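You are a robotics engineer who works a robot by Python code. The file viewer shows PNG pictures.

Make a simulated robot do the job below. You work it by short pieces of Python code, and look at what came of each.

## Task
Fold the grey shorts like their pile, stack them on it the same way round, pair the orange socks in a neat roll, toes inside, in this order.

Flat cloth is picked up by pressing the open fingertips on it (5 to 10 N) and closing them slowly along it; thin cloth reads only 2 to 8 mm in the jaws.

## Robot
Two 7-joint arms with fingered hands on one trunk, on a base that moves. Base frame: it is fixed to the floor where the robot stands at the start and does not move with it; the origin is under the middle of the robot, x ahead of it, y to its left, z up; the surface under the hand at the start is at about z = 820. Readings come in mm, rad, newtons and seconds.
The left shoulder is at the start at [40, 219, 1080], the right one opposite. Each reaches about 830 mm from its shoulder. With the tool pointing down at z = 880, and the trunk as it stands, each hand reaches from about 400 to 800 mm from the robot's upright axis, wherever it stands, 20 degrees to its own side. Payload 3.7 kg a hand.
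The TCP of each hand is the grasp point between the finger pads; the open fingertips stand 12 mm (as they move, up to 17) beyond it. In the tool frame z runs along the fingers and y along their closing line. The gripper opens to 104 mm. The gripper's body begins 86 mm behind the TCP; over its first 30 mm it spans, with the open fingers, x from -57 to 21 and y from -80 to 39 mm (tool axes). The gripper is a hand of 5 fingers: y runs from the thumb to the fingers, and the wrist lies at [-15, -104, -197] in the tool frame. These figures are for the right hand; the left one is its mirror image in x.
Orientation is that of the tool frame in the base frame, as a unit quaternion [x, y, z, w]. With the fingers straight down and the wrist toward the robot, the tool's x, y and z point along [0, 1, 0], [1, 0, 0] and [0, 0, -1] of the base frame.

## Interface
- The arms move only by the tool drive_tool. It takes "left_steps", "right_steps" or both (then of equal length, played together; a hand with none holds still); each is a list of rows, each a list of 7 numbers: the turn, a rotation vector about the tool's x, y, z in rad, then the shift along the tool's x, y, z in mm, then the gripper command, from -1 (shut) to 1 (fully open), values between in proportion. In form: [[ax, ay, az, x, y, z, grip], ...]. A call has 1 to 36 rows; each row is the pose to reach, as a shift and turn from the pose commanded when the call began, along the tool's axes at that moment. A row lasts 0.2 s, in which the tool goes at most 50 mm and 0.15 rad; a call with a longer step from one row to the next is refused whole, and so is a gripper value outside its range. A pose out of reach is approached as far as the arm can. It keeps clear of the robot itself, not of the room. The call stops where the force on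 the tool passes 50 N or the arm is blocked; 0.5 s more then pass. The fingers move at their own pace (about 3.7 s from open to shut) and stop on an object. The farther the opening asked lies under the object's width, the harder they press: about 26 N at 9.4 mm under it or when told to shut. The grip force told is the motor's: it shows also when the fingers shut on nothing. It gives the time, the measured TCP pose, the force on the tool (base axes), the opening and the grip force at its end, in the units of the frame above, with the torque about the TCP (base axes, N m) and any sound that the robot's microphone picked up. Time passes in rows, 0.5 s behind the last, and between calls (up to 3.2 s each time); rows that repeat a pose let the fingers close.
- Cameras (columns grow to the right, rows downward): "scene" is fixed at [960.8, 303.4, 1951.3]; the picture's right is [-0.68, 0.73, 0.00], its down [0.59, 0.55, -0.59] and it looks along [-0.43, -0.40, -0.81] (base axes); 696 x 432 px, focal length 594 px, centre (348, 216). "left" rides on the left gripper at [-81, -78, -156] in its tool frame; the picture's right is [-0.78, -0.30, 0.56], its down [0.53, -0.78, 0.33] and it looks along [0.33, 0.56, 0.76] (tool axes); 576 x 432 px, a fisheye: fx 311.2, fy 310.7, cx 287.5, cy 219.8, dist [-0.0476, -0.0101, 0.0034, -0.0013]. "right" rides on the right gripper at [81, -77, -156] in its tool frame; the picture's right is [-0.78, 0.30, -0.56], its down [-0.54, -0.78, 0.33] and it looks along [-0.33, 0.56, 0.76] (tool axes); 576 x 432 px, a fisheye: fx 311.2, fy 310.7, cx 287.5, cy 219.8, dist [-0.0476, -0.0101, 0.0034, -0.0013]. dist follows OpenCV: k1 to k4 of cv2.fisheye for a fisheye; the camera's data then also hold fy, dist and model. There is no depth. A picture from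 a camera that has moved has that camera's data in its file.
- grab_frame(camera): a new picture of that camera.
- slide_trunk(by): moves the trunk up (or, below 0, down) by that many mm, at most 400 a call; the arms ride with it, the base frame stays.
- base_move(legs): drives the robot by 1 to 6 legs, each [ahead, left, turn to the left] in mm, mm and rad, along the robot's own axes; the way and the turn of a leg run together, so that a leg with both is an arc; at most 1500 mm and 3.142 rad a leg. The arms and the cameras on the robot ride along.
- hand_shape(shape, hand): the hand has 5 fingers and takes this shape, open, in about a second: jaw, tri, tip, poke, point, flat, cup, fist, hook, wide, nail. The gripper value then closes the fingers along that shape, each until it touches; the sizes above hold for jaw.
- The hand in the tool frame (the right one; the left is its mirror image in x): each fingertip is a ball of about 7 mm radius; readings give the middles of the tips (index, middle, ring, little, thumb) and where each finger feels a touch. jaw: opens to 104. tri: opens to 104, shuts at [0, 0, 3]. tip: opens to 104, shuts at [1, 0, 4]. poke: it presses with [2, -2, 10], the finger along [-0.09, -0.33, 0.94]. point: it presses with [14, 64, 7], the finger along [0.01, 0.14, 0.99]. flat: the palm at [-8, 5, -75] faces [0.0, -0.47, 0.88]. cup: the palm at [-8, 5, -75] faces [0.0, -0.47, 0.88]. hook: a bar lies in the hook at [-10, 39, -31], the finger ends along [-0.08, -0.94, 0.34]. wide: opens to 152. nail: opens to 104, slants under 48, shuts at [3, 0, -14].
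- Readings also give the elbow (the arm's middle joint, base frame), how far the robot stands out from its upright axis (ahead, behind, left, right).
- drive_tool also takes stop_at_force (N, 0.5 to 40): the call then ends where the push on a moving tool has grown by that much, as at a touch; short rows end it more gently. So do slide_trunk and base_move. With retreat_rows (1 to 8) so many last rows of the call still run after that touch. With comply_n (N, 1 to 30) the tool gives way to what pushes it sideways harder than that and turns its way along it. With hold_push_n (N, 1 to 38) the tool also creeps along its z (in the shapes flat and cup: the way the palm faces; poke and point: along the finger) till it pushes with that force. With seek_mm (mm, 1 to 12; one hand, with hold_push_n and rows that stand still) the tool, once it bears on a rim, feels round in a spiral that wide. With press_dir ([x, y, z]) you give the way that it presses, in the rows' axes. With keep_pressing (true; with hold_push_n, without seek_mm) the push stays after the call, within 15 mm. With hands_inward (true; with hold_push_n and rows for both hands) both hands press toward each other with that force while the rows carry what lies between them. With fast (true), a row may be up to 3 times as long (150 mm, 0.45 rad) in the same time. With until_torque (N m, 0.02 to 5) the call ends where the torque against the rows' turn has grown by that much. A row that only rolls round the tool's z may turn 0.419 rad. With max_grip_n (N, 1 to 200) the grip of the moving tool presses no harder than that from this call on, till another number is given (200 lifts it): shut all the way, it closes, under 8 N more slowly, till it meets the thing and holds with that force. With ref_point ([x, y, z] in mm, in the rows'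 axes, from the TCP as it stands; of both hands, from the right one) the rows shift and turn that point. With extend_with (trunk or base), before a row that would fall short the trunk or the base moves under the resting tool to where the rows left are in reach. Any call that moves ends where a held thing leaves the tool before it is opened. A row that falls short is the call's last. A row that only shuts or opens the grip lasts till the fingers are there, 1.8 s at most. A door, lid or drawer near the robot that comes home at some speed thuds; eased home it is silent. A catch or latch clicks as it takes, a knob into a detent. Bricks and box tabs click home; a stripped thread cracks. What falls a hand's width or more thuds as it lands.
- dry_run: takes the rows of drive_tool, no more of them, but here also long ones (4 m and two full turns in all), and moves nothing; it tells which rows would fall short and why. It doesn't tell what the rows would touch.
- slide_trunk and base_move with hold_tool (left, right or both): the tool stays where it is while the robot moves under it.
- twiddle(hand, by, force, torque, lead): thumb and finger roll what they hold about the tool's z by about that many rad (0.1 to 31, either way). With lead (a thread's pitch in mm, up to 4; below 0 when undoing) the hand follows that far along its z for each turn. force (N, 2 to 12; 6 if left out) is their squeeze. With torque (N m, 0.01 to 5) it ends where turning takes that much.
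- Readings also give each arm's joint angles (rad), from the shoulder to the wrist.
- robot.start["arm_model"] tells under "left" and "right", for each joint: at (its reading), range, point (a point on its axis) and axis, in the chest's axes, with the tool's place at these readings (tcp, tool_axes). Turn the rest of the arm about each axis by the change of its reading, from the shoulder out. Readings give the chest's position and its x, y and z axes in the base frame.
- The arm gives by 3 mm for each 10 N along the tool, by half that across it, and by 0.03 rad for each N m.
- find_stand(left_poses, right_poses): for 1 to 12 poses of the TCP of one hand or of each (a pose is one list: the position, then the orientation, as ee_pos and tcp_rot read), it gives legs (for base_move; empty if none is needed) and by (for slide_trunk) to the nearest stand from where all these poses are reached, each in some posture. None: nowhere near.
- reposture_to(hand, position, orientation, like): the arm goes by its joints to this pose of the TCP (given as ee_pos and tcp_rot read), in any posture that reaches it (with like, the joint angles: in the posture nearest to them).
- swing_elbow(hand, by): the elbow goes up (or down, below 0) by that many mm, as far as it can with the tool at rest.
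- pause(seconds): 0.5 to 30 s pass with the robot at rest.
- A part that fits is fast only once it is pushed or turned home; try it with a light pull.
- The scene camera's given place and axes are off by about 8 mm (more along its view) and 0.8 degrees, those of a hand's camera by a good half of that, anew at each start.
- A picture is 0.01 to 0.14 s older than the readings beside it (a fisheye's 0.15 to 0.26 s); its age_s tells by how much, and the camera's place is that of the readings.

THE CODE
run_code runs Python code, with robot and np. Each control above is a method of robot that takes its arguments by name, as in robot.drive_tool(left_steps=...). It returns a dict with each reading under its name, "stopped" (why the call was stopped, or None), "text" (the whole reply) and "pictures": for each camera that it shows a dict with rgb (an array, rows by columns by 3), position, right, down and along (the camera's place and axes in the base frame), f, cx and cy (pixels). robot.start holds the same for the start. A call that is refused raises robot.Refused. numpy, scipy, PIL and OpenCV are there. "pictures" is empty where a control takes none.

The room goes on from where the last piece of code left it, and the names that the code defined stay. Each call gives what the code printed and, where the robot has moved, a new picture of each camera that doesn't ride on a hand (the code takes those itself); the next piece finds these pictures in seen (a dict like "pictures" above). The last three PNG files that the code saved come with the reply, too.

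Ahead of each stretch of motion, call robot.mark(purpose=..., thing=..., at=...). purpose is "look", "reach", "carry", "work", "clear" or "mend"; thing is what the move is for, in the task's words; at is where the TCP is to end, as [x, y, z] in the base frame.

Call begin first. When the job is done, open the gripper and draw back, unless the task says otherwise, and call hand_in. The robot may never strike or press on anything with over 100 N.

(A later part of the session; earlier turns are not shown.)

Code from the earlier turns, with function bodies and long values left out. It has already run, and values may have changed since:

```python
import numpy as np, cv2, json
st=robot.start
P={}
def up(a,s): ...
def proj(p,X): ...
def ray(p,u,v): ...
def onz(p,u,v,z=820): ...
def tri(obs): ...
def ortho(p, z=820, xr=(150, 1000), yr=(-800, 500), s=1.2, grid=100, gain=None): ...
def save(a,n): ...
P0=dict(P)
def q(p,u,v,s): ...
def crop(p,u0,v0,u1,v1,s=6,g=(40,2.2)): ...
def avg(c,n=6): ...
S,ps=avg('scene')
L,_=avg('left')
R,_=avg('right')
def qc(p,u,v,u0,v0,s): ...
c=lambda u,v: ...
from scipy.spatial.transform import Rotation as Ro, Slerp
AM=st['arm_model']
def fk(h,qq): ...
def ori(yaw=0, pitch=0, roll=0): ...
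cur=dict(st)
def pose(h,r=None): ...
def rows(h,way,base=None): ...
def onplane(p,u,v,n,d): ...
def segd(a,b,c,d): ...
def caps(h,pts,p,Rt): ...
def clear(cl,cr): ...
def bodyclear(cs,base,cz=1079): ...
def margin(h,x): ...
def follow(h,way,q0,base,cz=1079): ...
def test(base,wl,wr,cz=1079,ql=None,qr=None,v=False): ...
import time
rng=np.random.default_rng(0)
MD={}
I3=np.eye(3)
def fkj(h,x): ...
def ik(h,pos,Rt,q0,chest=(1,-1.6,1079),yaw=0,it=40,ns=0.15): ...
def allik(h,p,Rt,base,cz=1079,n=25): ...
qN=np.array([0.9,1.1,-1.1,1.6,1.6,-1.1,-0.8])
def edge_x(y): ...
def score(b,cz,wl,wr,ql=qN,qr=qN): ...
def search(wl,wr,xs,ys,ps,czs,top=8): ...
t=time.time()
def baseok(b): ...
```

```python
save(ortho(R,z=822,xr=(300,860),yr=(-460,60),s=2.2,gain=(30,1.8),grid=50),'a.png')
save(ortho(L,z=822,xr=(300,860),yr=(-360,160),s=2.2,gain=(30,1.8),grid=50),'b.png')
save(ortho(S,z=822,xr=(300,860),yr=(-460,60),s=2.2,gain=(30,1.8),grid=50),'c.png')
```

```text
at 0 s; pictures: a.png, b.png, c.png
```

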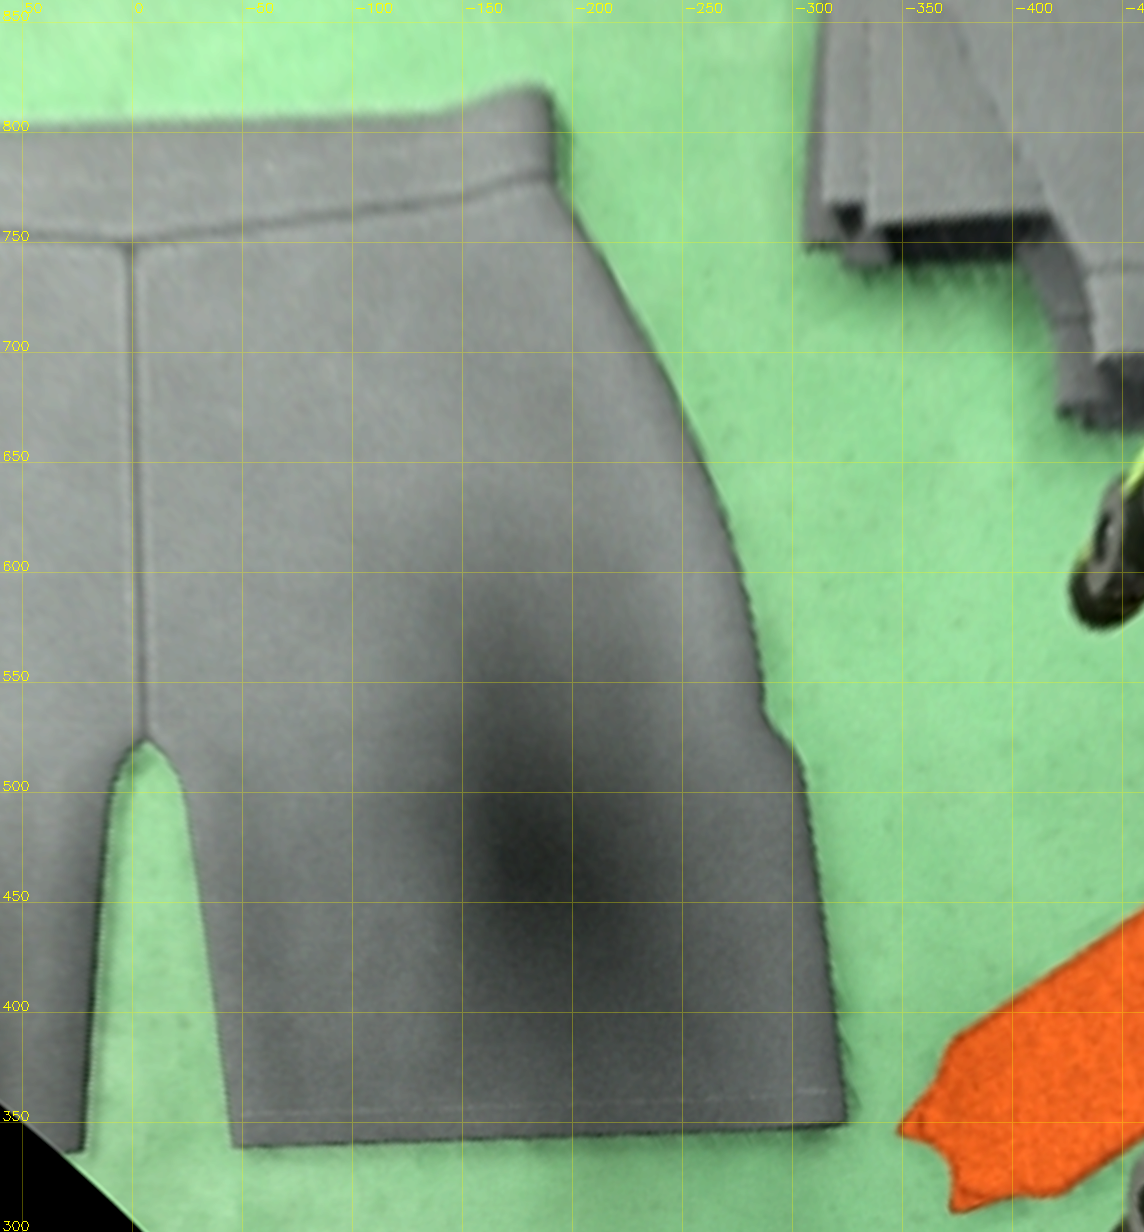

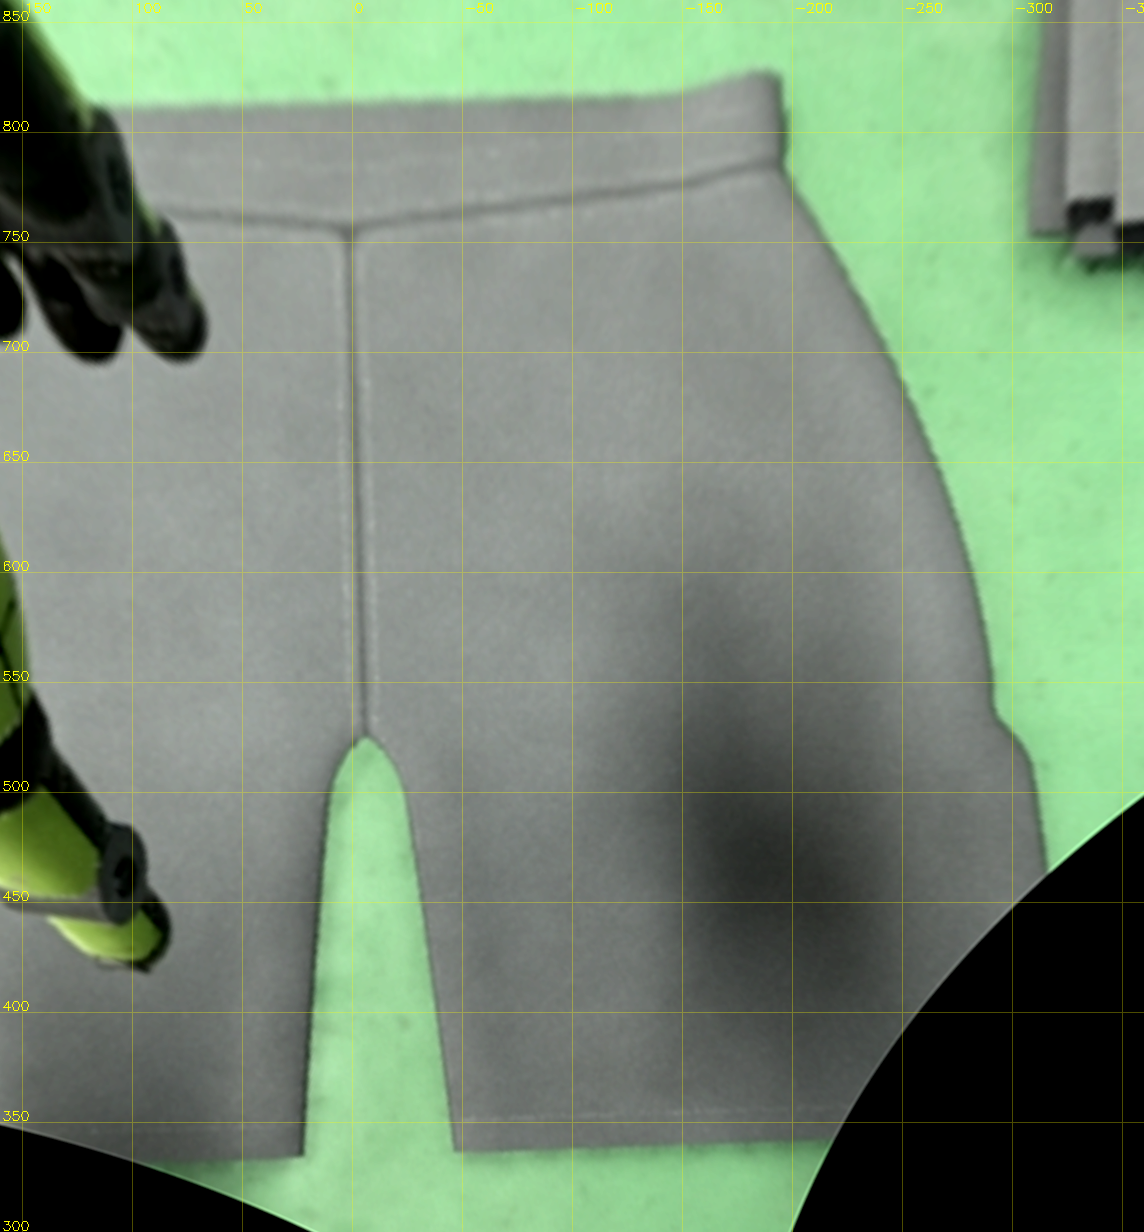

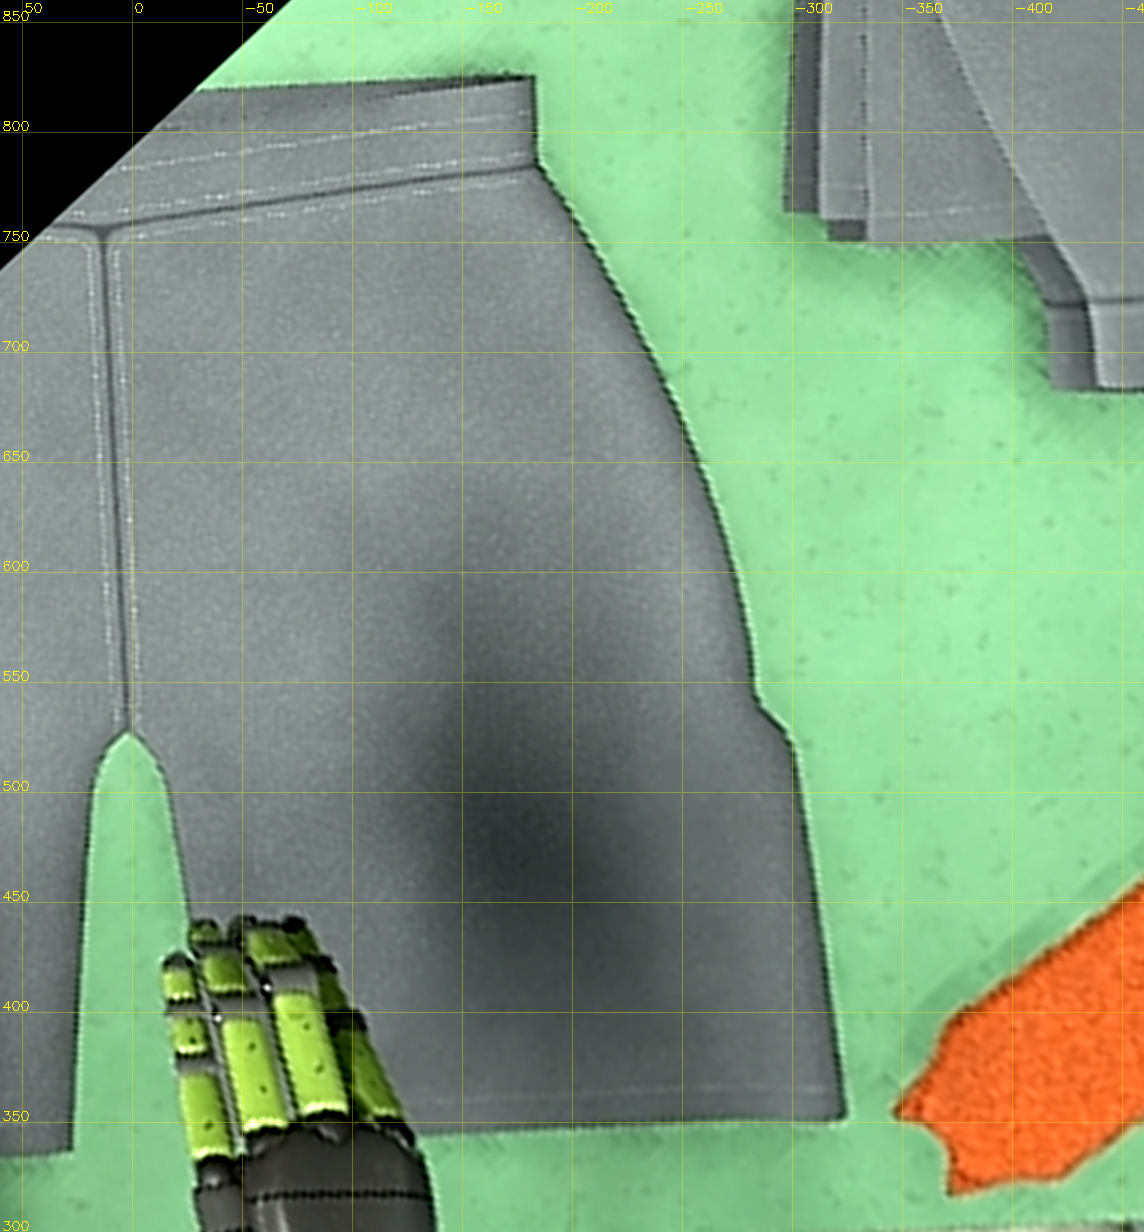

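```python
def upd(r,v=True):
    for k in r:
        if k not in('pictures','text'): cur[k]=r[k]
    if v:
        print('t',r.get('time'),'stopped',r['stopped'],'base',r.get('robot x, y, heading'),'chest',r.get('chest position'))
        for h in('left','right'):
            print(' ',h,r[h+'_ee_pos'],'F',r[h+'_force'],'w',r[h+'_gripper_width'],'g',r[h+'_grasp_force'],'q',np.round(r[h+'_joint angles'],2).tolist())
        known=set(st.keys())
        for k in r:
            if k not in known and 'torque' not in k: print('  ',k,':',r[k])
    return r
def leg_to(x,y,th):
    bx,by,bt=cur['robot x, y, heading']; d=th-bt
    D=Ro.from_euler('z',-bt).as_matrix()[:2,:2]@np.array([x-bx,y-by])
    if abs(d)>1e-4:
        V=np.array([[np.sin(d),-(1-np.cos(d))],[1-np.cos(d),np.sin(d)]])/d
        D=np.linalg.solve(V,D)
    return [float(D[0]),float(D[1]),float(d)]
O=np.array([525,-6.]);ang=np.radians(1.9);U=np.array([np.cos(ang),np.sin(ang)]);N=np.array([-np.sin(ang),np.cos(ang)])
def F(u,n,z): return np.r_[O+u*U+n*N,z]
# check whole path offline
def arc(t,rl=255,rr=140):
    a_=np.pi*t
    return F(-163,-rl*np.cos(a_),832+rl*np.sin(a_)),F(258,-rr*np.cos(a_),832+rr*np.sin(a_))
for base,ts in (((90,-380,.6),(0,.1,.2,.3,.4,.5)),((90,0,.55),(.5,.6,.7,.8,.9,1))):
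    wl=[(arc(t)[0],ori(-88,25*t)) for t in ts]; wr=[(arc(t)[1],ori(88,-20*t,-8)) for t in ts]
    for cz in (1079,1150):
        print(base,cz); test(base,wl,wr,cz,qN,qN,v=True)
print(leg_to(90,-380,.6))
```

```text
(90, -380, 0.6) 1079
[  0.     0.     0.59   0.45 124.59 148.59] [ 1.11  0.3  -1.25  1.92  1.59 -1.35 -0.63] [ 1.37  0.29 -1.04  0.49  1.48 -1.08 -0.94] [190.  46. 949.] [ 543. -426. 1028.]
[  0.     0.     0.58   0.35  97.63 158.89] [ 1.23  0.31 -1.11  1.93  1.76 -1.43 -0.58] [ 1.47  0.23 -1.06  0.39  1.47 -1.16 -0.94] [198.  56. 985.] [ 538. -405. 1060.]
[  0.    11.94   0.51   0.19  94.51 168.29] [ 1.36  0.38 -1.01  1.87  1.97 -1.5  -0.62] [ 1.58  0.12 -1.09  0.23  1.47 -1.21 -0.95] [ 190.   76. 1026.] [ 523. -376. 1092.]
[  0.    56.4    0.45   0.59 179.58 205.88] [ 1.52  0.51 -1.03  1.73  2.2  -1.55 -0.76] [ 1.6   0.27 -1.36  0.62  1.63 -1.18 -0.67] [ 160.  101. 1074.] [ 543. -415. 1094.]
[0.0000e+00 2.6748e+02 3.6000e-01 1.5000e-01 9.4860e+01 1.9149e+02] [ 1.67  0.63 -1.15  1.54  2.39 -1.65 -0.97] [ 1.72 -0.17 -1.34  0.18  1.71 -1.25 -1.08] [ 125.  116. 1113.] [ 460. -304. 1131.]
[0.0000e+00 1.8889e+02 1.9000e-01 5.6000e-01 1.9707e+02 2.3318e+02] [ 1.75  0.68 -1.26  1.28  2.48 -1.81 -1.19] [ 1.67  0.16 -1.53  0.74  1.76 -1.16 -0.6 ] [ 107.  120. 1131.] [ 527. -385. 1113.]
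(90, -380, 0.6) 1150
[0.0000e+00 5.2000e-01 6.6000e-01 1.3000e-01 1.3748e+02 1.5151e+02] [ 0.99  0.32 -1.32  1.85  1.48 -1.27 -0.75] [ 1.33  0.15 -1.    0.17  1.55 -0.98 -1.2 ] [171.  38. 986.] [ 523. -388. 1085.]
[0.0000e+00 1.4000e-01 5.9000e-01 1.7000e-01 1.0570e+02 1.5889e+02] [ 1.1   0.35 -1.2   1.92  1.64 -1.35 -0.68] [ 1.4   0.15 -1.04  0.21  1.51 -1.05 -1.09] [ 178.   54. 1018.] [ 526. -385. 1107.]
[  0.    11.56   0.56   0.19 103.28 181.86] [ 1.2   0.41 -1.06  1.91  1.83 -1.45 -0.7 ] [ 1.47  0.12 -1.1   0.22  1.49 -1.1  -1.  ] [ 172.   74. 1051.] [ 522. -375. 1127.]
[0.0000e+00 1.1218e+02 4.9000e-01 2.0000e-02 8.6190e+01 2.0969e+02] [ 1.32  0.53 -1.02  1.81  2.05 -1.52 -0.81] [ 1.57 -0.07 -1.26  0.05  1.67 -1.15 -1.11] [ 149.  100. 1091.] [ 486. -325. 1156.]
[0.0000e+00 2.6074e+02 4.2000e-01 1.1000e-01 9.8860e+01 1.9883e+02] [ 1.48  0.66 -1.11  1.64  2.26 -1.59 -1.01] [ 1.62 -0.18 -1.33  0.15  1.72 -1.15 -1.12] [ 116.  121. 1134.] [ 460. -300. 1170.]
[0.0000e+00 4.3186e+02 2.9000e-01 2.0000e-02 7.1850e+01 1.7349e+02] [ 1.61  0.74 -1.28  1.39  2.41 -1.71 -1.27] [ 1.64 -0.38 -1.41  0.05  1.85 -1.21 -1.29] [  93.  129. 1165.] [ 409. -263. 1173.]
(90, 0, 0.55) 1079
[ 0.    0.    0.44  0.47 65.43 74.18] [ 1.62  0.04 -1.01  1.81  1.97 -1.25 -0.22] [ 1.52  0.83 -1.07  1.07  1.56 -1.54 -0.81] [ 285.  370. 1106.] [ 552. -234. 1079.]
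[  0.     0.     0.62   0.5  128.93 115.98] [ 1.5   0.25 -0.94  1.89  2.05 -1.33 -0.36] [ 1.56  0.71 -1.14  1.    1.53 -1.51 -0.77] [ 245.  425. 1069.] [ 558. -198. 1085.]
[  0.     0.     0.59   0.53 187.48 155.33] [ 1.34  0.44 -0.88  1.92  2.11 -1.4  -0.55] [ 1.55  0.6  -1.18  0.91  1.49 -1.48 -0.76] [ 195.  464. 1024.] [ 560. -162. 1083.]
[  0.     0.     0.56   0.57 236.22 199.88] [ 1.16  0.59 -0.85  1.91  2.13 -1.44 -0.78] [ 1.53  0.5  -1.21  0.82  1.46 -1.43 -0.76] [143. 482. 982.] [ 558. -129. 1075.]
[  0.     0.     0.55   0.63 267.39 218.76] [ 0.97  0.68 -0.85  1.84  2.11 -1.46 -1.02] [ 1.48  0.41 -1.24  0.72  1.43 -1.38 -0.78] [102. 483. 946.] [ 553. -103. 1061.]
[  0.     0.     0.56   0.6  276.34 239.36] [ 0.81  0.69 -0.88  1.74  2.06 -1.44 -1.25] [ 1.43  0.35 -1.26  0.63  1.4  -1.32 -0.81] [ 78. 472. 913.] [ 548.  -85. 1045.]
(90, 0, 0.55) 1150
[ 0.    0.    0.46  0.59 70.28 74.21] [ 1.44  0.06 -1.09  1.92  1.81 -1.22 -0.23] [ 1.34  0.85 -1.02  1.13  1.52 -1.42 -0.83] [ 281.  376. 1118.] [ 547. -245. 1112.]
[  0.     0.     0.53   0.59 135.74 117.35] [ 1.33  0.29 -1.    1.99  1.92 -1.28 -0.41] [ 1.38  0.73 -1.06  1.06  1.46 -1.42 -0.78] [ 232.  430. 1087.] [ 555. -207. 1113.]
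[  0.     0.     0.53   0.62 198.83 165.39] [ 1.18  0.49 -0.94  1.98  2.   -1.34 -0.65] [ 1.38  0.61 -1.1   0.96  1.41 -1.39 -0.77] [ 173.  465. 1051.] [ 557. -168. 1110.]
[  0.     0.     0.6    0.67 250.72 200.48] [ 1.01  0.63 -0.91  1.92  2.04 -1.39 -0.92] [ 1.37  0.5  -1.14  0.84  1.37 -1.34 -0.78] [ 120.  478. 1019.] [ 554. -132. 1103.]
[  0.     0.     0.6    0.66 267.39 230.36] [ 0.85  0.69 -0.92  1.79  2.03 -1.41 -1.18] [ 1.35  0.39 -1.17  0.69  1.34 -1.28 -0.82] [ 85. 475. 992.] [ 547. -100. 1092.]
[  0.     0.     0.61   0.49 276.34 231.96] [ 0.73  0.67 -0.94  1.63  2.01 -1.4  -1.42] [ 1.31  0.3  -1.19  0.52  1.33 -1.22 -0.89] [ 71. 460. 964.] [ 537.  -71. 1080.]
[-21.439117785781278, -395.58570483306625, 0.603]
at 0 s; pictures: none, as the robot has not moved
```

```python
A_=(100,-340,.55);B_=(100,-90,.55)
for cz in (1079,1130):
    print(cz)
    test(A_,[(F(-163,-280,830),ori(-88)),(F(-163,-240,920),ori(-88,5)),(F(-163,-160,1030),ori(-88,10))],[(F(258,-160,830),ori(88,0,-8)),(F(258,-135,870),ori(88,0,-12)),(F(258,-122,905),ori(88,0,-15))],cz,qN,qN,v=True)
    test(B_,[(F(-163,90,1030),ori(-88,10)),(F(-163,200,990),ori(-88,20)),(F(-163,260,845),ori(-88,30))],[(F(258,128,905),ori(88,0,-15)),(F(258,135,880),ori(88,-5,-22)),(F(258,142,845),ori(85,-12,-28))],cz,qN,qN,v=True)
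robot.mark(purpose='reach',thing='grey shorts',at=F(-163,-280,830).tolist())
r=upd(robot.base_move(legs=[leg_to(*A_)]))
print(r['text'])
```

```text
1079
[  0.     0.     0.53   0.77 113.92 104.27] [ 1.09  0.2  -1.29  1.98  1.46 -1.31 -0.43] [ 1.29  0.45 -1.05  0.81  1.48 -1.11 -0.84] [240.  55. 940.] [ 559. -462. 1008.]
[  0.     0.     0.49   0.81 117.35 130.59] [ 1.2   0.3  -1.09  2.02  1.72 -1.39 -0.45] [ 1.36  0.42 -1.08  0.85  1.42 -1.11 -0.76] [231.  86. 976.] [ 561. -450. 1027.]
[  0.     0.     0.5    0.81 183.2  164.33] [ 1.38  0.46 -0.89  1.89  2.09 -1.51 -0.56] [ 1.42  0.41 -1.1   0.87  1.38 -1.12 -0.71] [ 201.  128. 1037.] [ 562. -443. 1044.]
[  0.     0.     0.54   0.83 188.25 158.13] [ 1.41  0.5  -0.93  1.93  2.12 -1.47 -0.57] [ 1.4   0.42 -1.07  0.93  1.34 -1.14 -0.67] [ 192.  386. 1045.] [ 562. -199. 1038.]
[  0.     0.     0.45   0.81 219.87 235.28] [ 1.24  0.78 -0.91  1.76  2.31 -1.55 -1.  ] [ 1.38  0.4  -1.16  0.99  1.21 -1.09 -0.61] [ 107.  418. 1013.] [ 560. -193. 1032.]
[  0.     0.     0.43   0.73 238.07 247.44] [ 0.98  0.84 -1.03  1.47  2.35 -1.58 -1.54] [ 1.37  0.33 -1.27  0.96  1.05 -1.08 -0.51] [ 70. 411. 962.] [ 553. -170. 1026.]
1130
[  0.     0.     0.57   0.7  132.78 105.03] [ 0.99  0.22 -1.35  1.94  1.37 -1.25 -0.51] [ 1.22  0.42 -1.06  0.74  1.49 -1.02 -0.91] [223.  51. 963.] [ 552. -455. 1038.]
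[  0.     0.     0.49   0.78 126.11 130.59] [ 1.1   0.33 -1.16  2.02  1.62 -1.33 -0.52] [ 1.28  0.41 -1.09  0.81  1.42 -1.02 -0.81] [214.  86. 999.] [ 555. -448. 1055.]
[  0.     0.     0.52   0.81 187.45 167.49] [ 1.24  0.49 -0.91  1.95  1.99 -1.49 -0.61] [ 1.34  0.41 -1.11  0.87  1.37 -1.03 -0.74] [ 189.  128. 1050.] [ 558. -446. 1071.]
[  0.     0.     0.53   0.83 192.01 161.39] [ 1.3   0.54 -0.98  1.98  2.04 -1.42 -0.63] [ 1.31  0.42 -1.08  0.93  1.33 -1.05 -0.69] [ 178.  389. 1066.] [ 558. -202. 1064.]
[  0.     0.     0.49   0.8  219.87 235.28] [ 1.12  0.79 -0.91  1.78  2.23 -1.52 -1.09] [ 1.3   0.4  -1.17  0.97  1.18 -1.   -0.62] [  96.  414. 1038.] [ 555. -193. 1059.]
[  0.     0.     0.43   0.71 238.07 241.13] [ 0.9   0.8  -1.04  1.39  2.29 -1.57 -1.65] [ 1.29  0.31 -1.28  0.91  1.01 -0.98 -0.51] [ 72. 401. 992.] [ 547. -167. 1053.]
t 3.1 stopped None base [101.4, -333.2, 0.55] chest [106.0, -334.9, 1079.0]
  left [506.6, -88.1, 1036.5] F [0.0, 0.1, 0.1] w 103.7 g 0.1 q [1.88, 0.32, -1.42, 1.77, 1.28, -1.68, 1.42]
  right [551.6, -447.4, 1094.6] F [-0.2, 0.1, -0.1] w 103.7 g 0.0 q [0.43, 1.84, 0.32, 2.23, -1.3, 1.49, -2.42]
time: 3.1
left_ee_pos: [506.6, -88.1, 1036.5]
left_tcp_rot: [0.486, 0.874, -0.002, -0.004]
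left_force: [0.0, 0.1, 0.1]
left_torque: [-0.01, 0.02, 0.0]
left_gripper_width: 103.7
left_grasp_force: 0.1
left_shape: jaw
left_fingertips: [[-5.8, 58.0, 3.4], [10.6, 58.6, 4.0], [28.0, 60.9, -0.1], [42.7, 57.8, -19.2], [-0.1, -58.6, 2.4]]
left_joint angles: [1.885, 0.316, -1.419, 1.773, 1.278, -1.679, 1.417]
left_elbow: [229.2, 95.0, 1178.0]
right_ee_pos: [551.6, -447.4, 1094.6]
right_tcp_rot: [0.488, 0.873, -0.003, -0.003]
right_force: [-0.2, 0.1, -0.1]
right_torque: [-0.01, -0.03, -0.01]
right_gripper_width: 103.7
right_grasp_force: 0.0
right_shape: jaw
right_fingertips: [[4.8, 58.6, 3.3], [-11.3, 59.3, 3.6], [-27.9, 59.2, -0.4], [-43.6, 56.4, -18.7], [-0.1, -59.1, 1.6]]
right_joint angles: [0.433, 1.843, 0.318, 2.232, -1.299, 1.489, -2.419]
right_elbow: [396.1, -769.0, 1170.0]
trunk travel left (down, up): [-317.0, 155.0]
robot x, y, heading: [101.4, -333.2, 0.55]
stands out: [550.0, 390.0, 360.0, 600.0]
chest position: [106.0, -334.9, 1079.0]
chest axes: [[0.8504, 0.5262, -0.0007], [-0.5262, 0.8504, 0.0016], [0.0015, -0.001, 1.0]]
at 3 s; pictures: scene
```

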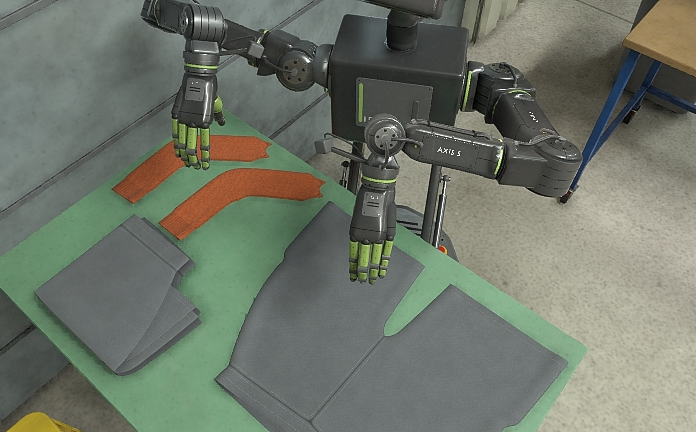

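```python
def interp(p0,R0_,p1,R1,n,g0,g1,ease=True,lift=0):
    sl=Slerp([0,1],Ro.from_matrix([R0_,R1]));out=[]
    for i in range(1,n+1):
        t=i/n
        s=(0.5*t+0.5*(3*t*t-2*t**3)) if ease else t
        p=np.array(p0)+(np.array(p1)-np.array(p0))*s; p[2]+=lift*np.sin(np.pi*s)
        out.append((p,sl(min(s,1)).as_matrix(),g1 if g0 is None else g0+(g1-g0)*t))
    return out
def gv(w): return w/52-1
def dry(**kw):
    r=robot.dry_run(**{h+'_steps':rows(h,w) for h,w in kw.items()})
    print('\n'.join(l for l in r['text'].split('\n') if 'fingertips' not in l)); return r
def grab(*cs):
    for c_ in cs or ('scene','left','right'): P[c_]=robot.grab_frame(camera=c_)['pictures'][c_]
grab()
save(ortho(P['left'],z=822,xr=(250,900),yr=(-400,400),s=1.5,gain=(20,1.5),grid=50),'a.png')
save(ortho(P['right'],z=822,xr=(500,1000),yr=(-700,200),s=1.5,gain=(20,1.5),grid=50),'b.png')
wl=interp(*pose('left'),F(-163,-280,885),ori(-88),19,None,gv(50))
wr=interp(*pose('right'),F(258,-162,885),ori(88,0,-8),19,None,gv(50))
dry(left=wl,right=wr);
```

```text
right hand would fall short: row 12, 13, 14, 15, 16, 17, 18, 19 (row 12: joint 1, 7 at its end (1 is at the shoulder); short by 28.0 mm and 0.07 rad; another posture of the arm reaches the last pose; with extend_with the robot looks for a place from which the rows are in reach)
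at 3 s; pictures: scene, a.png, b.png
```

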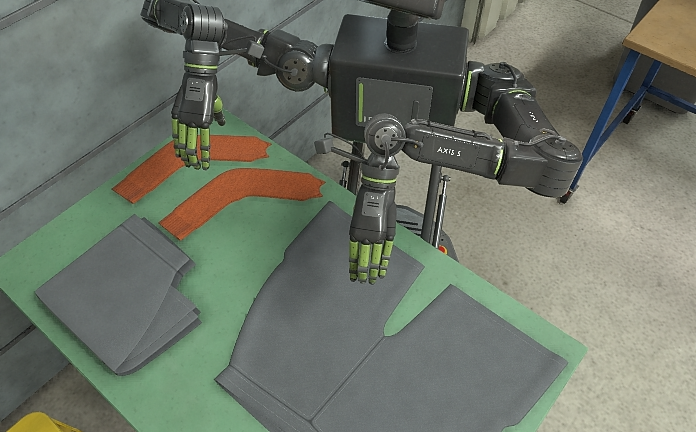

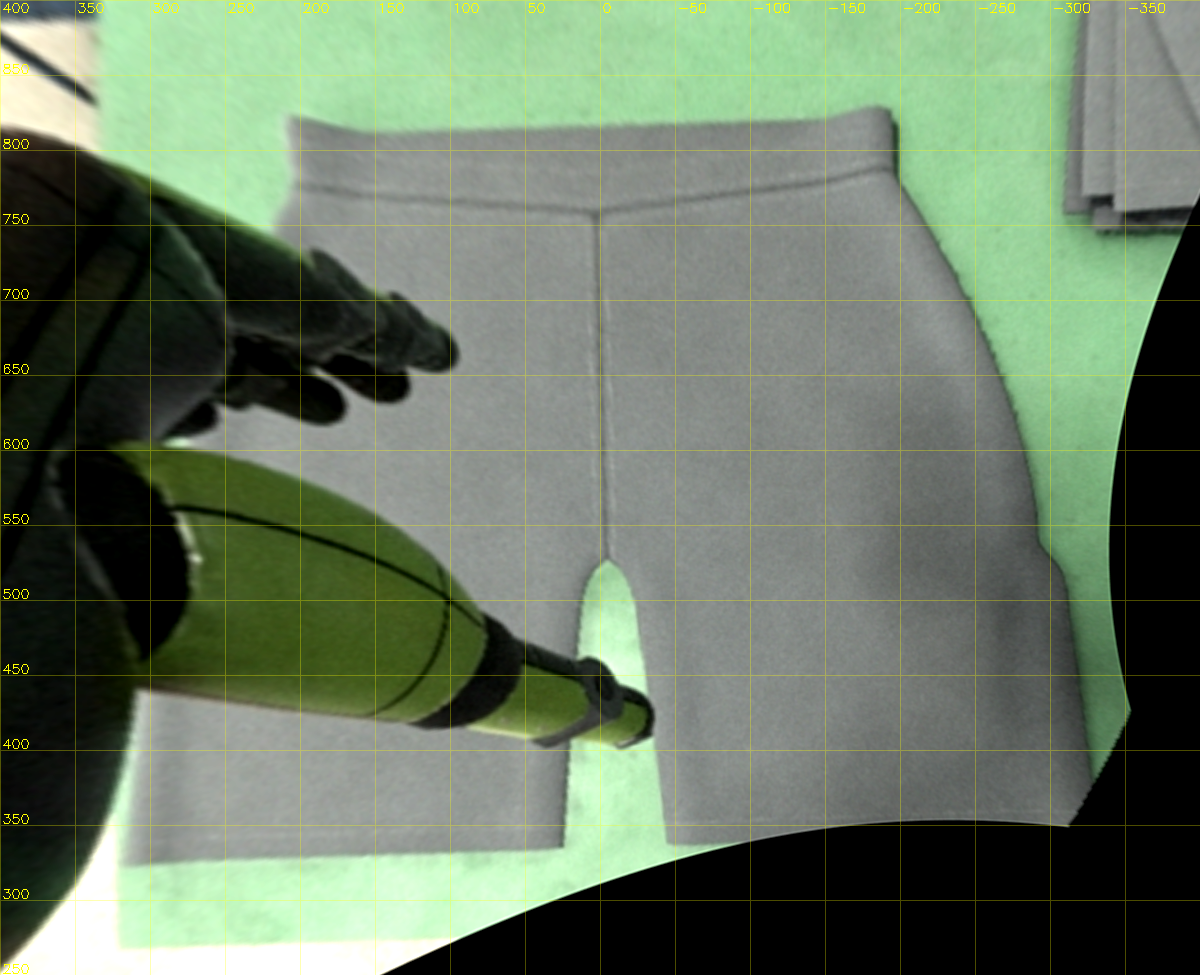

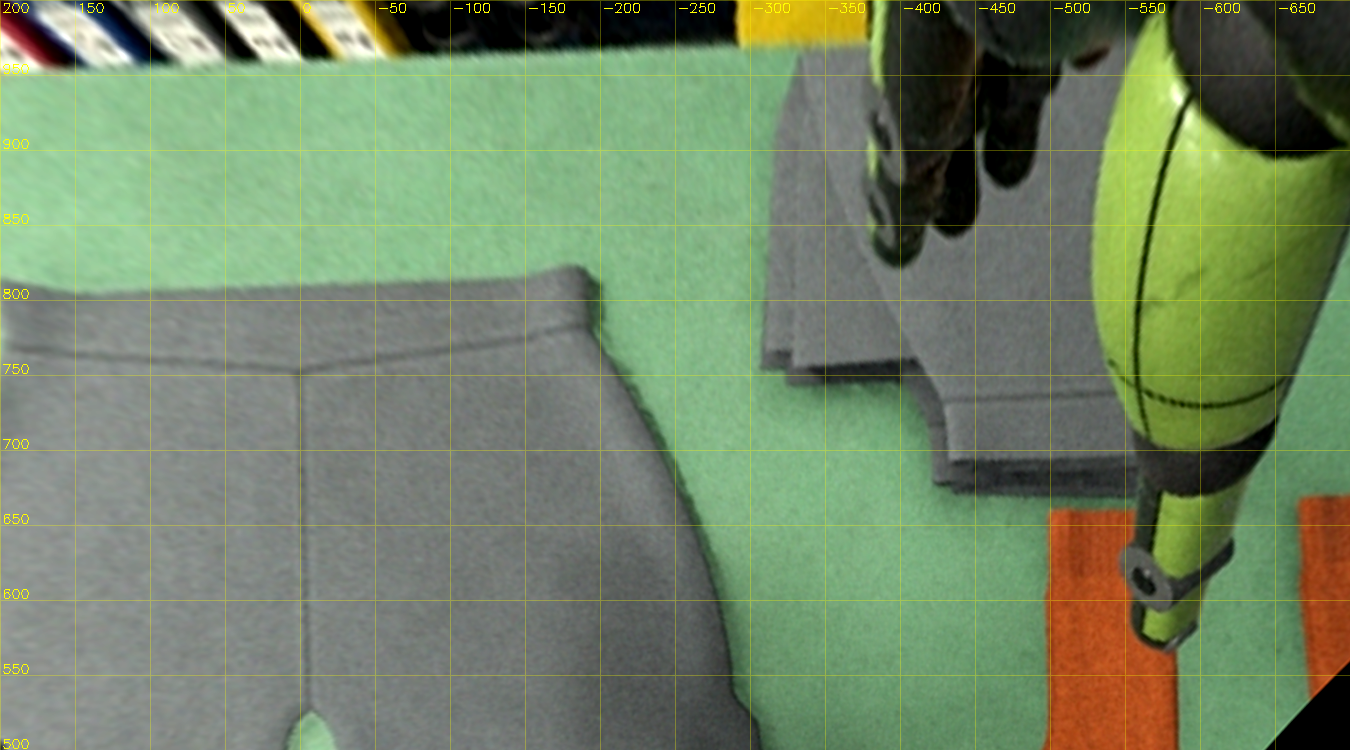

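```python
def quat(Rm): return Ro.from_matrix(Rm).as_quat().tolist()
def drive(v=True,**kw):
    args={}
    for h in('left','right'):
        if h in kw: args[h+'_steps']=rows(h,kw.pop(h),CMD.get(h))
    r=robot.drive_tool(**args,**kw); return upd(r,v)
CMD={}
robot.mark(purpose='reach',thing='grey shorts',at=F(258,-162,830).tolist())
ph=F(235,-190,970);Rh=ori(80,0,-8)
x,e,ea,_=ik('right',ph,Rh,[1.3,.5,-1.05,.9,1.45,-1.1,-.8],chest=cur['chest position'],yaw=.55);print(x,e)
r=upd(robot.reposture_to(hand='right',position=ph.tolist(),orientation=quat(Rh),like=x.tolist()))
wl=interp(*pose('left'),F(-163,-280,870),ori(-88),19,None,gv(48))
wr=interp(*pose('right'),F(258,-162,870),ori(88,0,-6),19,None,gv(48))
d=dry(left=wl,right=wr)
if not any('fall short' in k for k in d):
    r=drive(left=wl,right=wr)
    grab('left','right')
    save(up(P['left']['rgb'],2),'a.png');save(up(P['right']['rgb'],2),'b.png')
    print(cur['left_fingertips'],cur['right_fingertips'])
```

```text
[ 1.46693369  0.62877403 -1.04321835  1.14947185  1.42757444 -1.31036587
 -0.44081527] 3.1776437161565096e-14
t 9.5 stopped None base [101.4, -333.2, 0.552] chest [107.3, -333.2, 1079.6]
  left [506.9, -88.0, 1036.3] F [0.1, 0.0, -0.1] w 103.7 g 0.1 q [1.89, 0.31, -1.42, 1.78, 1.28, -1.68, 1.42]
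  right [766.6, -188.3, 970.3] F [0.2, -0.5, -0.4] w 103.7 g 0.2 q [1.46, 0.64, -1.02, 1.17, 1.41, -1.32, -0.43]
every row is in reach
t 14.4 stopped None base [101.4, -333.2, 0.552] chest [107.3, -333.3, 1079.6]
  left [369.9, -290.7, 870.5] F [0.0, 0.1, 0.0] w 47.5 g 0.1 q [1.4, 0.22, -1.44, 2.01, 1.66, -1.11, -0.35]
  right [788.3, -159.2, 870.1] F [-0.2, -0.2, -0.3] w 48.1 g 0.0 q [1.35, 0.48, -1.03, 0.84, 1.49, -1.2, -0.79]
   left joints allow a turn about the tool's z of : [2.443, -2.793]
   right joints allow a turn about the tool's z of : [2.443, -0.349]
[[-6.2, 30.8, 3.5], [11.0, 31.3, 2.6], [26.3, 32.1, 0.6], [41.5, 33.7, -12.2], [-0.2, -31.9, 3.0]] [[5.8, 30.5, 4.2], [-10.5, 31.4, 3.4], [-26.9, 32.2, 0.0], [-41.6, 33.2, -12.7], [0.2, -32.0, 3.0]]
at 14 s; pictures: scene, a.png, b.png
```

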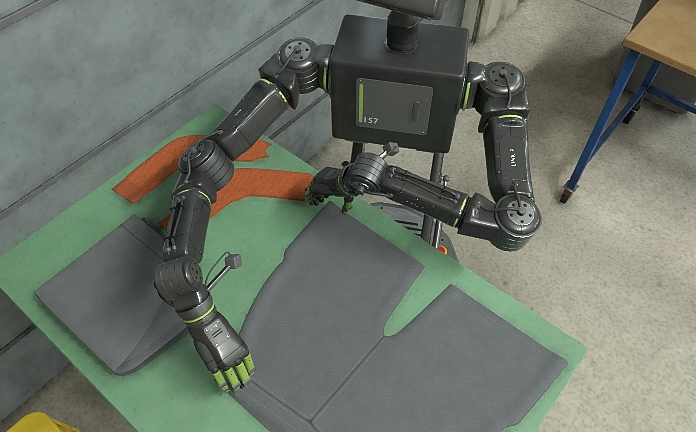

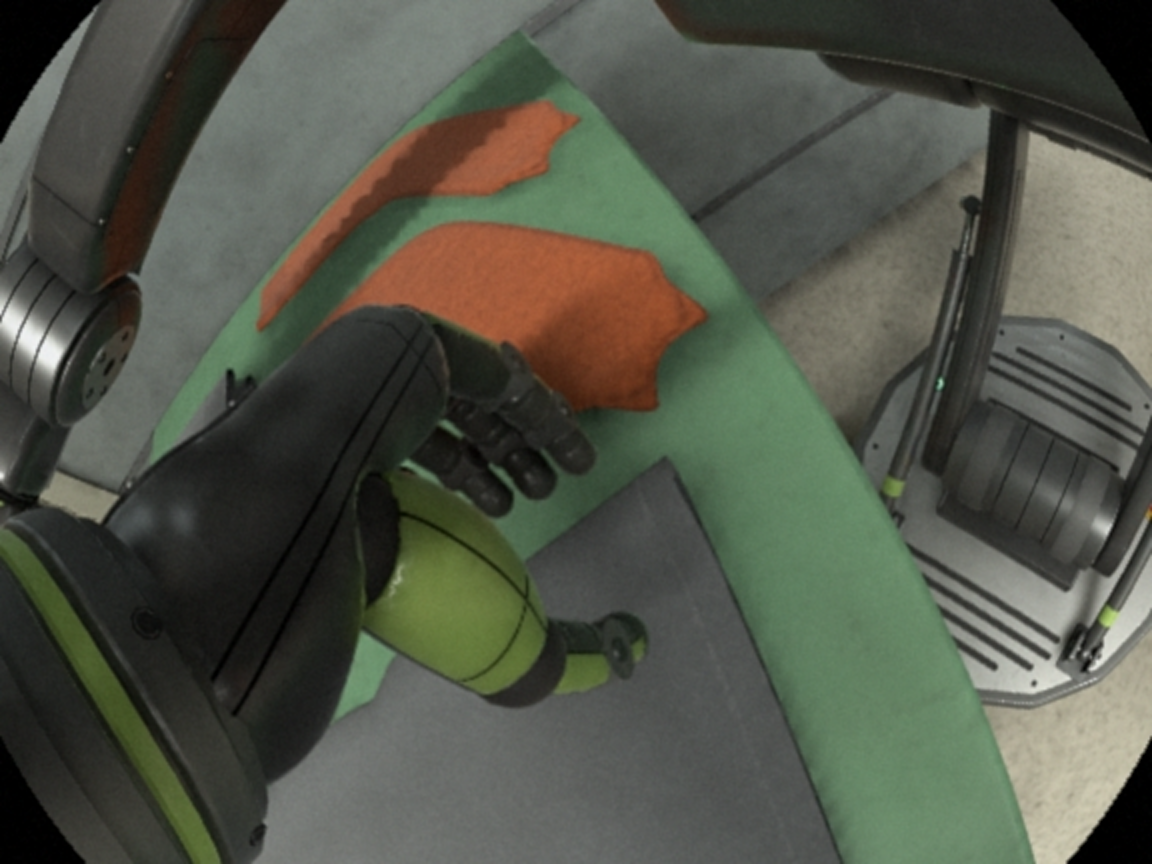

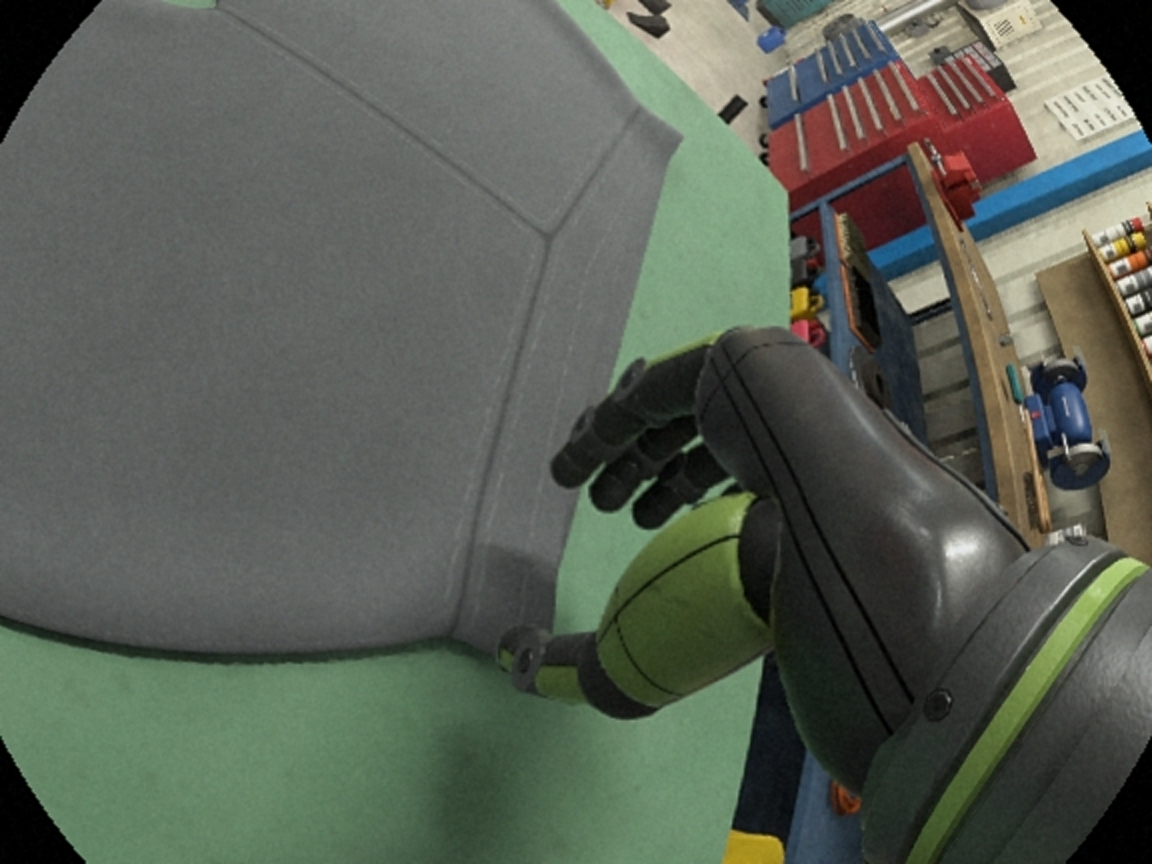

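```python
def tips(h,r=None):
    r=r or cur; p,Rm=pose(h,r); return np.array(r[h+'_fingertips'])@Rm.T+p
def marks(im,pts,xr,yr,s,col=(255,0,0),rad=7):
    for p in pts: cv2.circle(im,(int((yr[1]-p[1])*s),int((xr[1]-p[0])*s)),int(rad*s),col,1)
    return im
def oz(c_,xr,yr,s=4,z=823,pts=(),grid=20,gain=(20,1.6)):
    p=P[c_] if isinstance(c_,str) else c_
    return marks(ortho(p,z=z,xr=xr,yr=yr,s=s,grid=grid,gain=gain),pts,xr,yr,s)
a_=oz('left',(310,470),(-380,-200),pts=tips('left'));b_=oz('right',(700,860),(-260,-80),pts=tips('right'))
save(np.hstack([a_,b_]),'a.png')
def overlay(c_,pts,s=2):
    p=P[c_];im=np.ascontiguousarray(up(p['rgb'],s));u,v=proj(p,np.array(pts))
    for a,b in zip(u,v): cv2.circle(im,(int((a+.5)*s),int((b+.5)*s)),4,(255,0,0),1)
    return im
save(np.hstack([overlay('left',tips('left'),3)[550:1100,600:1150],overlay('right',tips('right'),3)[550:1100,600:1150]]),'b.png')
print(tri([q(P['left'],668,457,2),q(P0['right'],366,576,2)]))
print(tri([q(P['right'],548,237,2),q(P0['left'],616,304,2),q(P0['right'],309,78,2)]))
```

```text
(array([ 343.25972636, -322.56338293,  838.69217201]), [3.109609272367577, 3.109609272367484])
(array([7.49663260e+02, 2.19233903e-01, 8.23094485e+02]), [1.0939329799827333, 1.8226645684910947, 2.4422378092333363])
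at 14 s; pictures: a.png, b.png
```

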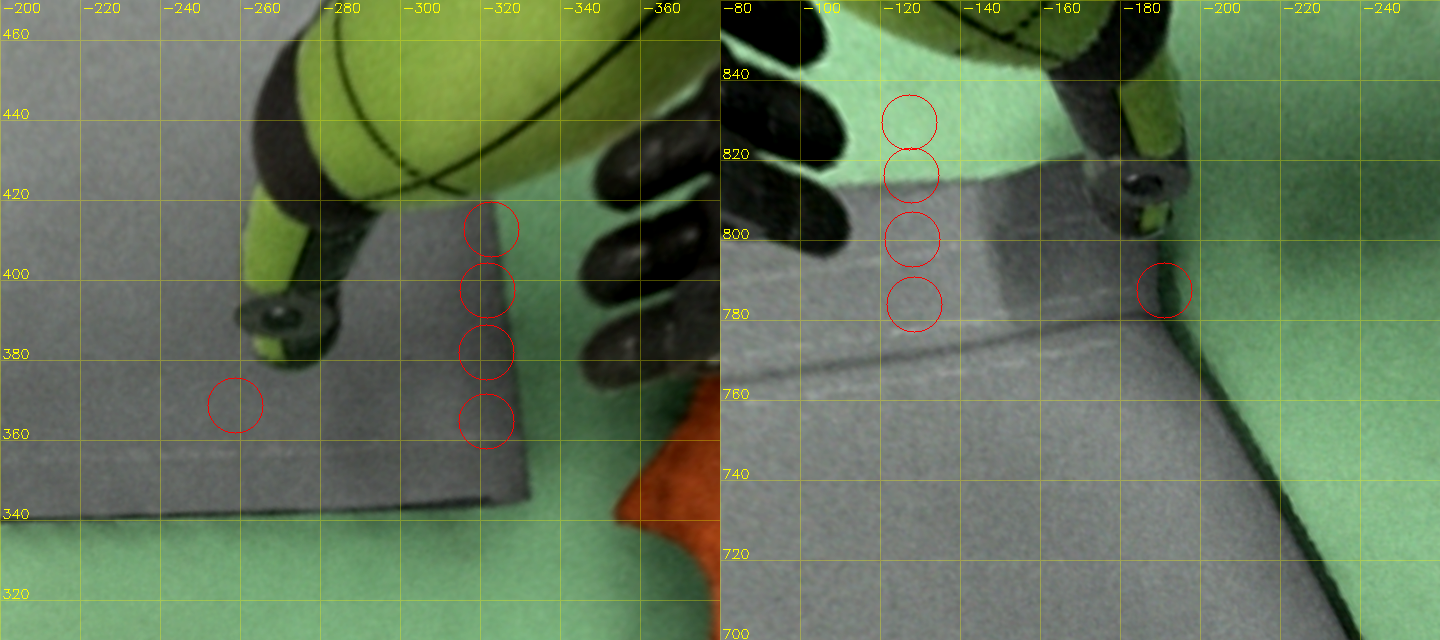

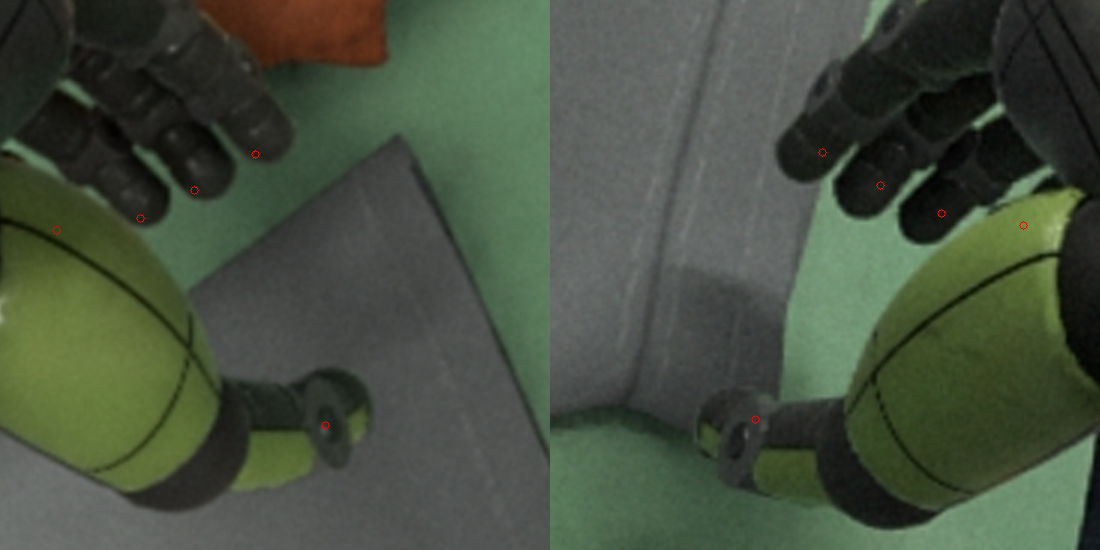

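```python
CAL={'left':np.array([4,-2.3,0.]),'right':np.array([-2.9,1.7,-2.5])}
def grab(*cs):
    for c_ in cs or ('scene','left','right'):
        p=robot.grab_frame(camera=c_)['pictures'][c_]
        if c_ in CAL:
            p=dict(p); p['raw']=p['position'].copy(); p['pose']=pose(c_); p['position']=p['position']+pose(c_)[1]@CAL[c_]
        P[c_]=p
pl=np.array([371,-287,838.]);Rl=ori(-85);pr=np.array([792,-151,840.]);Rr=ori(90,0,-5)
r=drive(left=interp(*pose('left'),pl,Rl,4,None,gv(48)),right=interp(*pose('right'),pr,Rr,4,None,gv(48)))
def pinch(h,w0,shift,n=12,pre=4,post=4):
    p,Rm=pose(h); sh=np.array(shift,float)
    return [(p,Rm,gv(w0))]*pre+[(p+sh*i/n,Rm,gv(w0*(1-i/n))) for i in range(1,n+1)]+[(p+sh,Rm,-1)]*post
r=drive(left=pinch('left',48,(0,20,0)),right=pinch('right',48,(0,20,0)),hold_push_n=7)
print(r['text'])
grab()
save(np.hstack([up(P['left']['rgb'],3)[400:1200,500:1300],up(P['right']['rgb'],3)[400:1200,400:1200]]),'a.png')
save(up(P['scene']['rgb'][150:,180:600],3.5),'b.png')
```

```text
t 15.8 stopped None base [101.4, -333.2, 0.552] chest [107.1, -333.3, 1079.9]
  left [371.1, -287.0, 838.6] F [0.1, 0.1, 0.0] w 47.5 g 0.0 q [1.35, 0.25, -1.52, 2.02, 1.57, -1.04, -0.32]
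  right [791.1, -150.6, 840.2] F [-0.2, 0.2, -0.3] w 48.1 g 0.0 q [1.32, 0.42, -1.01, 0.7, 1.51, -1.18, -0.91]
   left joints allow a turn about the tool's z of : [2.618, -2.793]
   right joints allow a turn about the tool's z of : [2.443, -0.175]
t 20.3 stopped None base [101.4, -333.2, 0.55] chest [105.9, -334.0, 1079.8]
  left [372.5, -268.1, 832.3] F [2.2, -1.0, 7.6] w 7.0 g 26.0 q [1.33, 0.31, -1.51, 2.02, 1.59, -1.04, -0.39]
  right [792.0, -130.3, 830.2] F [-0.6, -2.2, 7.3] w 8.9 g 26.5 q [1.34, 0.32, -1.0, 0.56, 1.5, -1.16, -0.98]
   left_mean force : [1.33, -1.1, 7.62]
   right_mean force : [-0.95, -2.06, 7.25]
   left joints allow a turn about the tool's z of : [2.967, -2.793]
   right joints allow a turn about the tool's z of : [2.269, 0.0]
time: 20.3
left_ee_pos: [372.5, -268.1, 832.3]
left_tcp_rot: [0.999, 0.044, 0.003, 0.004]
left_force: [2.2, -1.0, 7.6]
left_mean force: [1.33, -1.1, 7.62]
left_torque: [-0.09, 0.02, 0.02]
left_gripper_width: 7.0
left_grasp_force: 26.0
left_shape: jaw
left_fingertips: [[-8.6, 12.0, 3.8], [11.5, 13.1, 4.6], [27.5, 7.4, 0.9], [42.7, 9.0, -12.6], [-0.4, -0.2, -0.1]]
left_joint angles: [1.332, 0.309, -1.511, 2.025, 1.59, -1.04, -0.391]
left_elbow: [237.1, 96.9, 1009.0]
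right_ee_pos: [792.0, -130.3, 830.2]
right_tcp_rot: [0.001, 0.999, 0.003, 0.045]
right_force: [-0.6, -2.2, 7.3]
right_mean force: [-0.95, -2.06, 7.25]
right_torque: [0.09, 0.02, 0.02]
right_gripper_width: 8.9
right_grasp_force: 26.5
right_shape: jaw
right_fingertips: [[6.1, 12.8, 4.0], [-11.7, 11.9, 2.9], [-27.2, 8.7, 1.5], [-43.0, 9.9, -12.3], [1.1, -3.7, 0.8]]
right_joint angles: [1.339, 0.325, -1.0, 0.559, 1.504, -1.159, -0.977]
right_elbow: [553.9, -412.9, 1021.0]
left joints allow a turn about the tool's z of: [2.967, -2.793]
right joints allow a turn about the tool's z of: [2.269, 0.0]
trunk travel left (down, up): [-317.0, 155.0]
robot x, y, heading: [101.4, -333.2, 0.55]
stands out: [760.0, 390.0, 350.0, 380.0]
chest position: [105.9, -334.0, 1079.8]
chest axes: [[0.8504, 0.5262, -0.0011], [-0.5262, 0.8504, 0.0009], [0.0014, -0.0002, 1.0]]
at 20 s; pictures: scene, a.png, b.png
```

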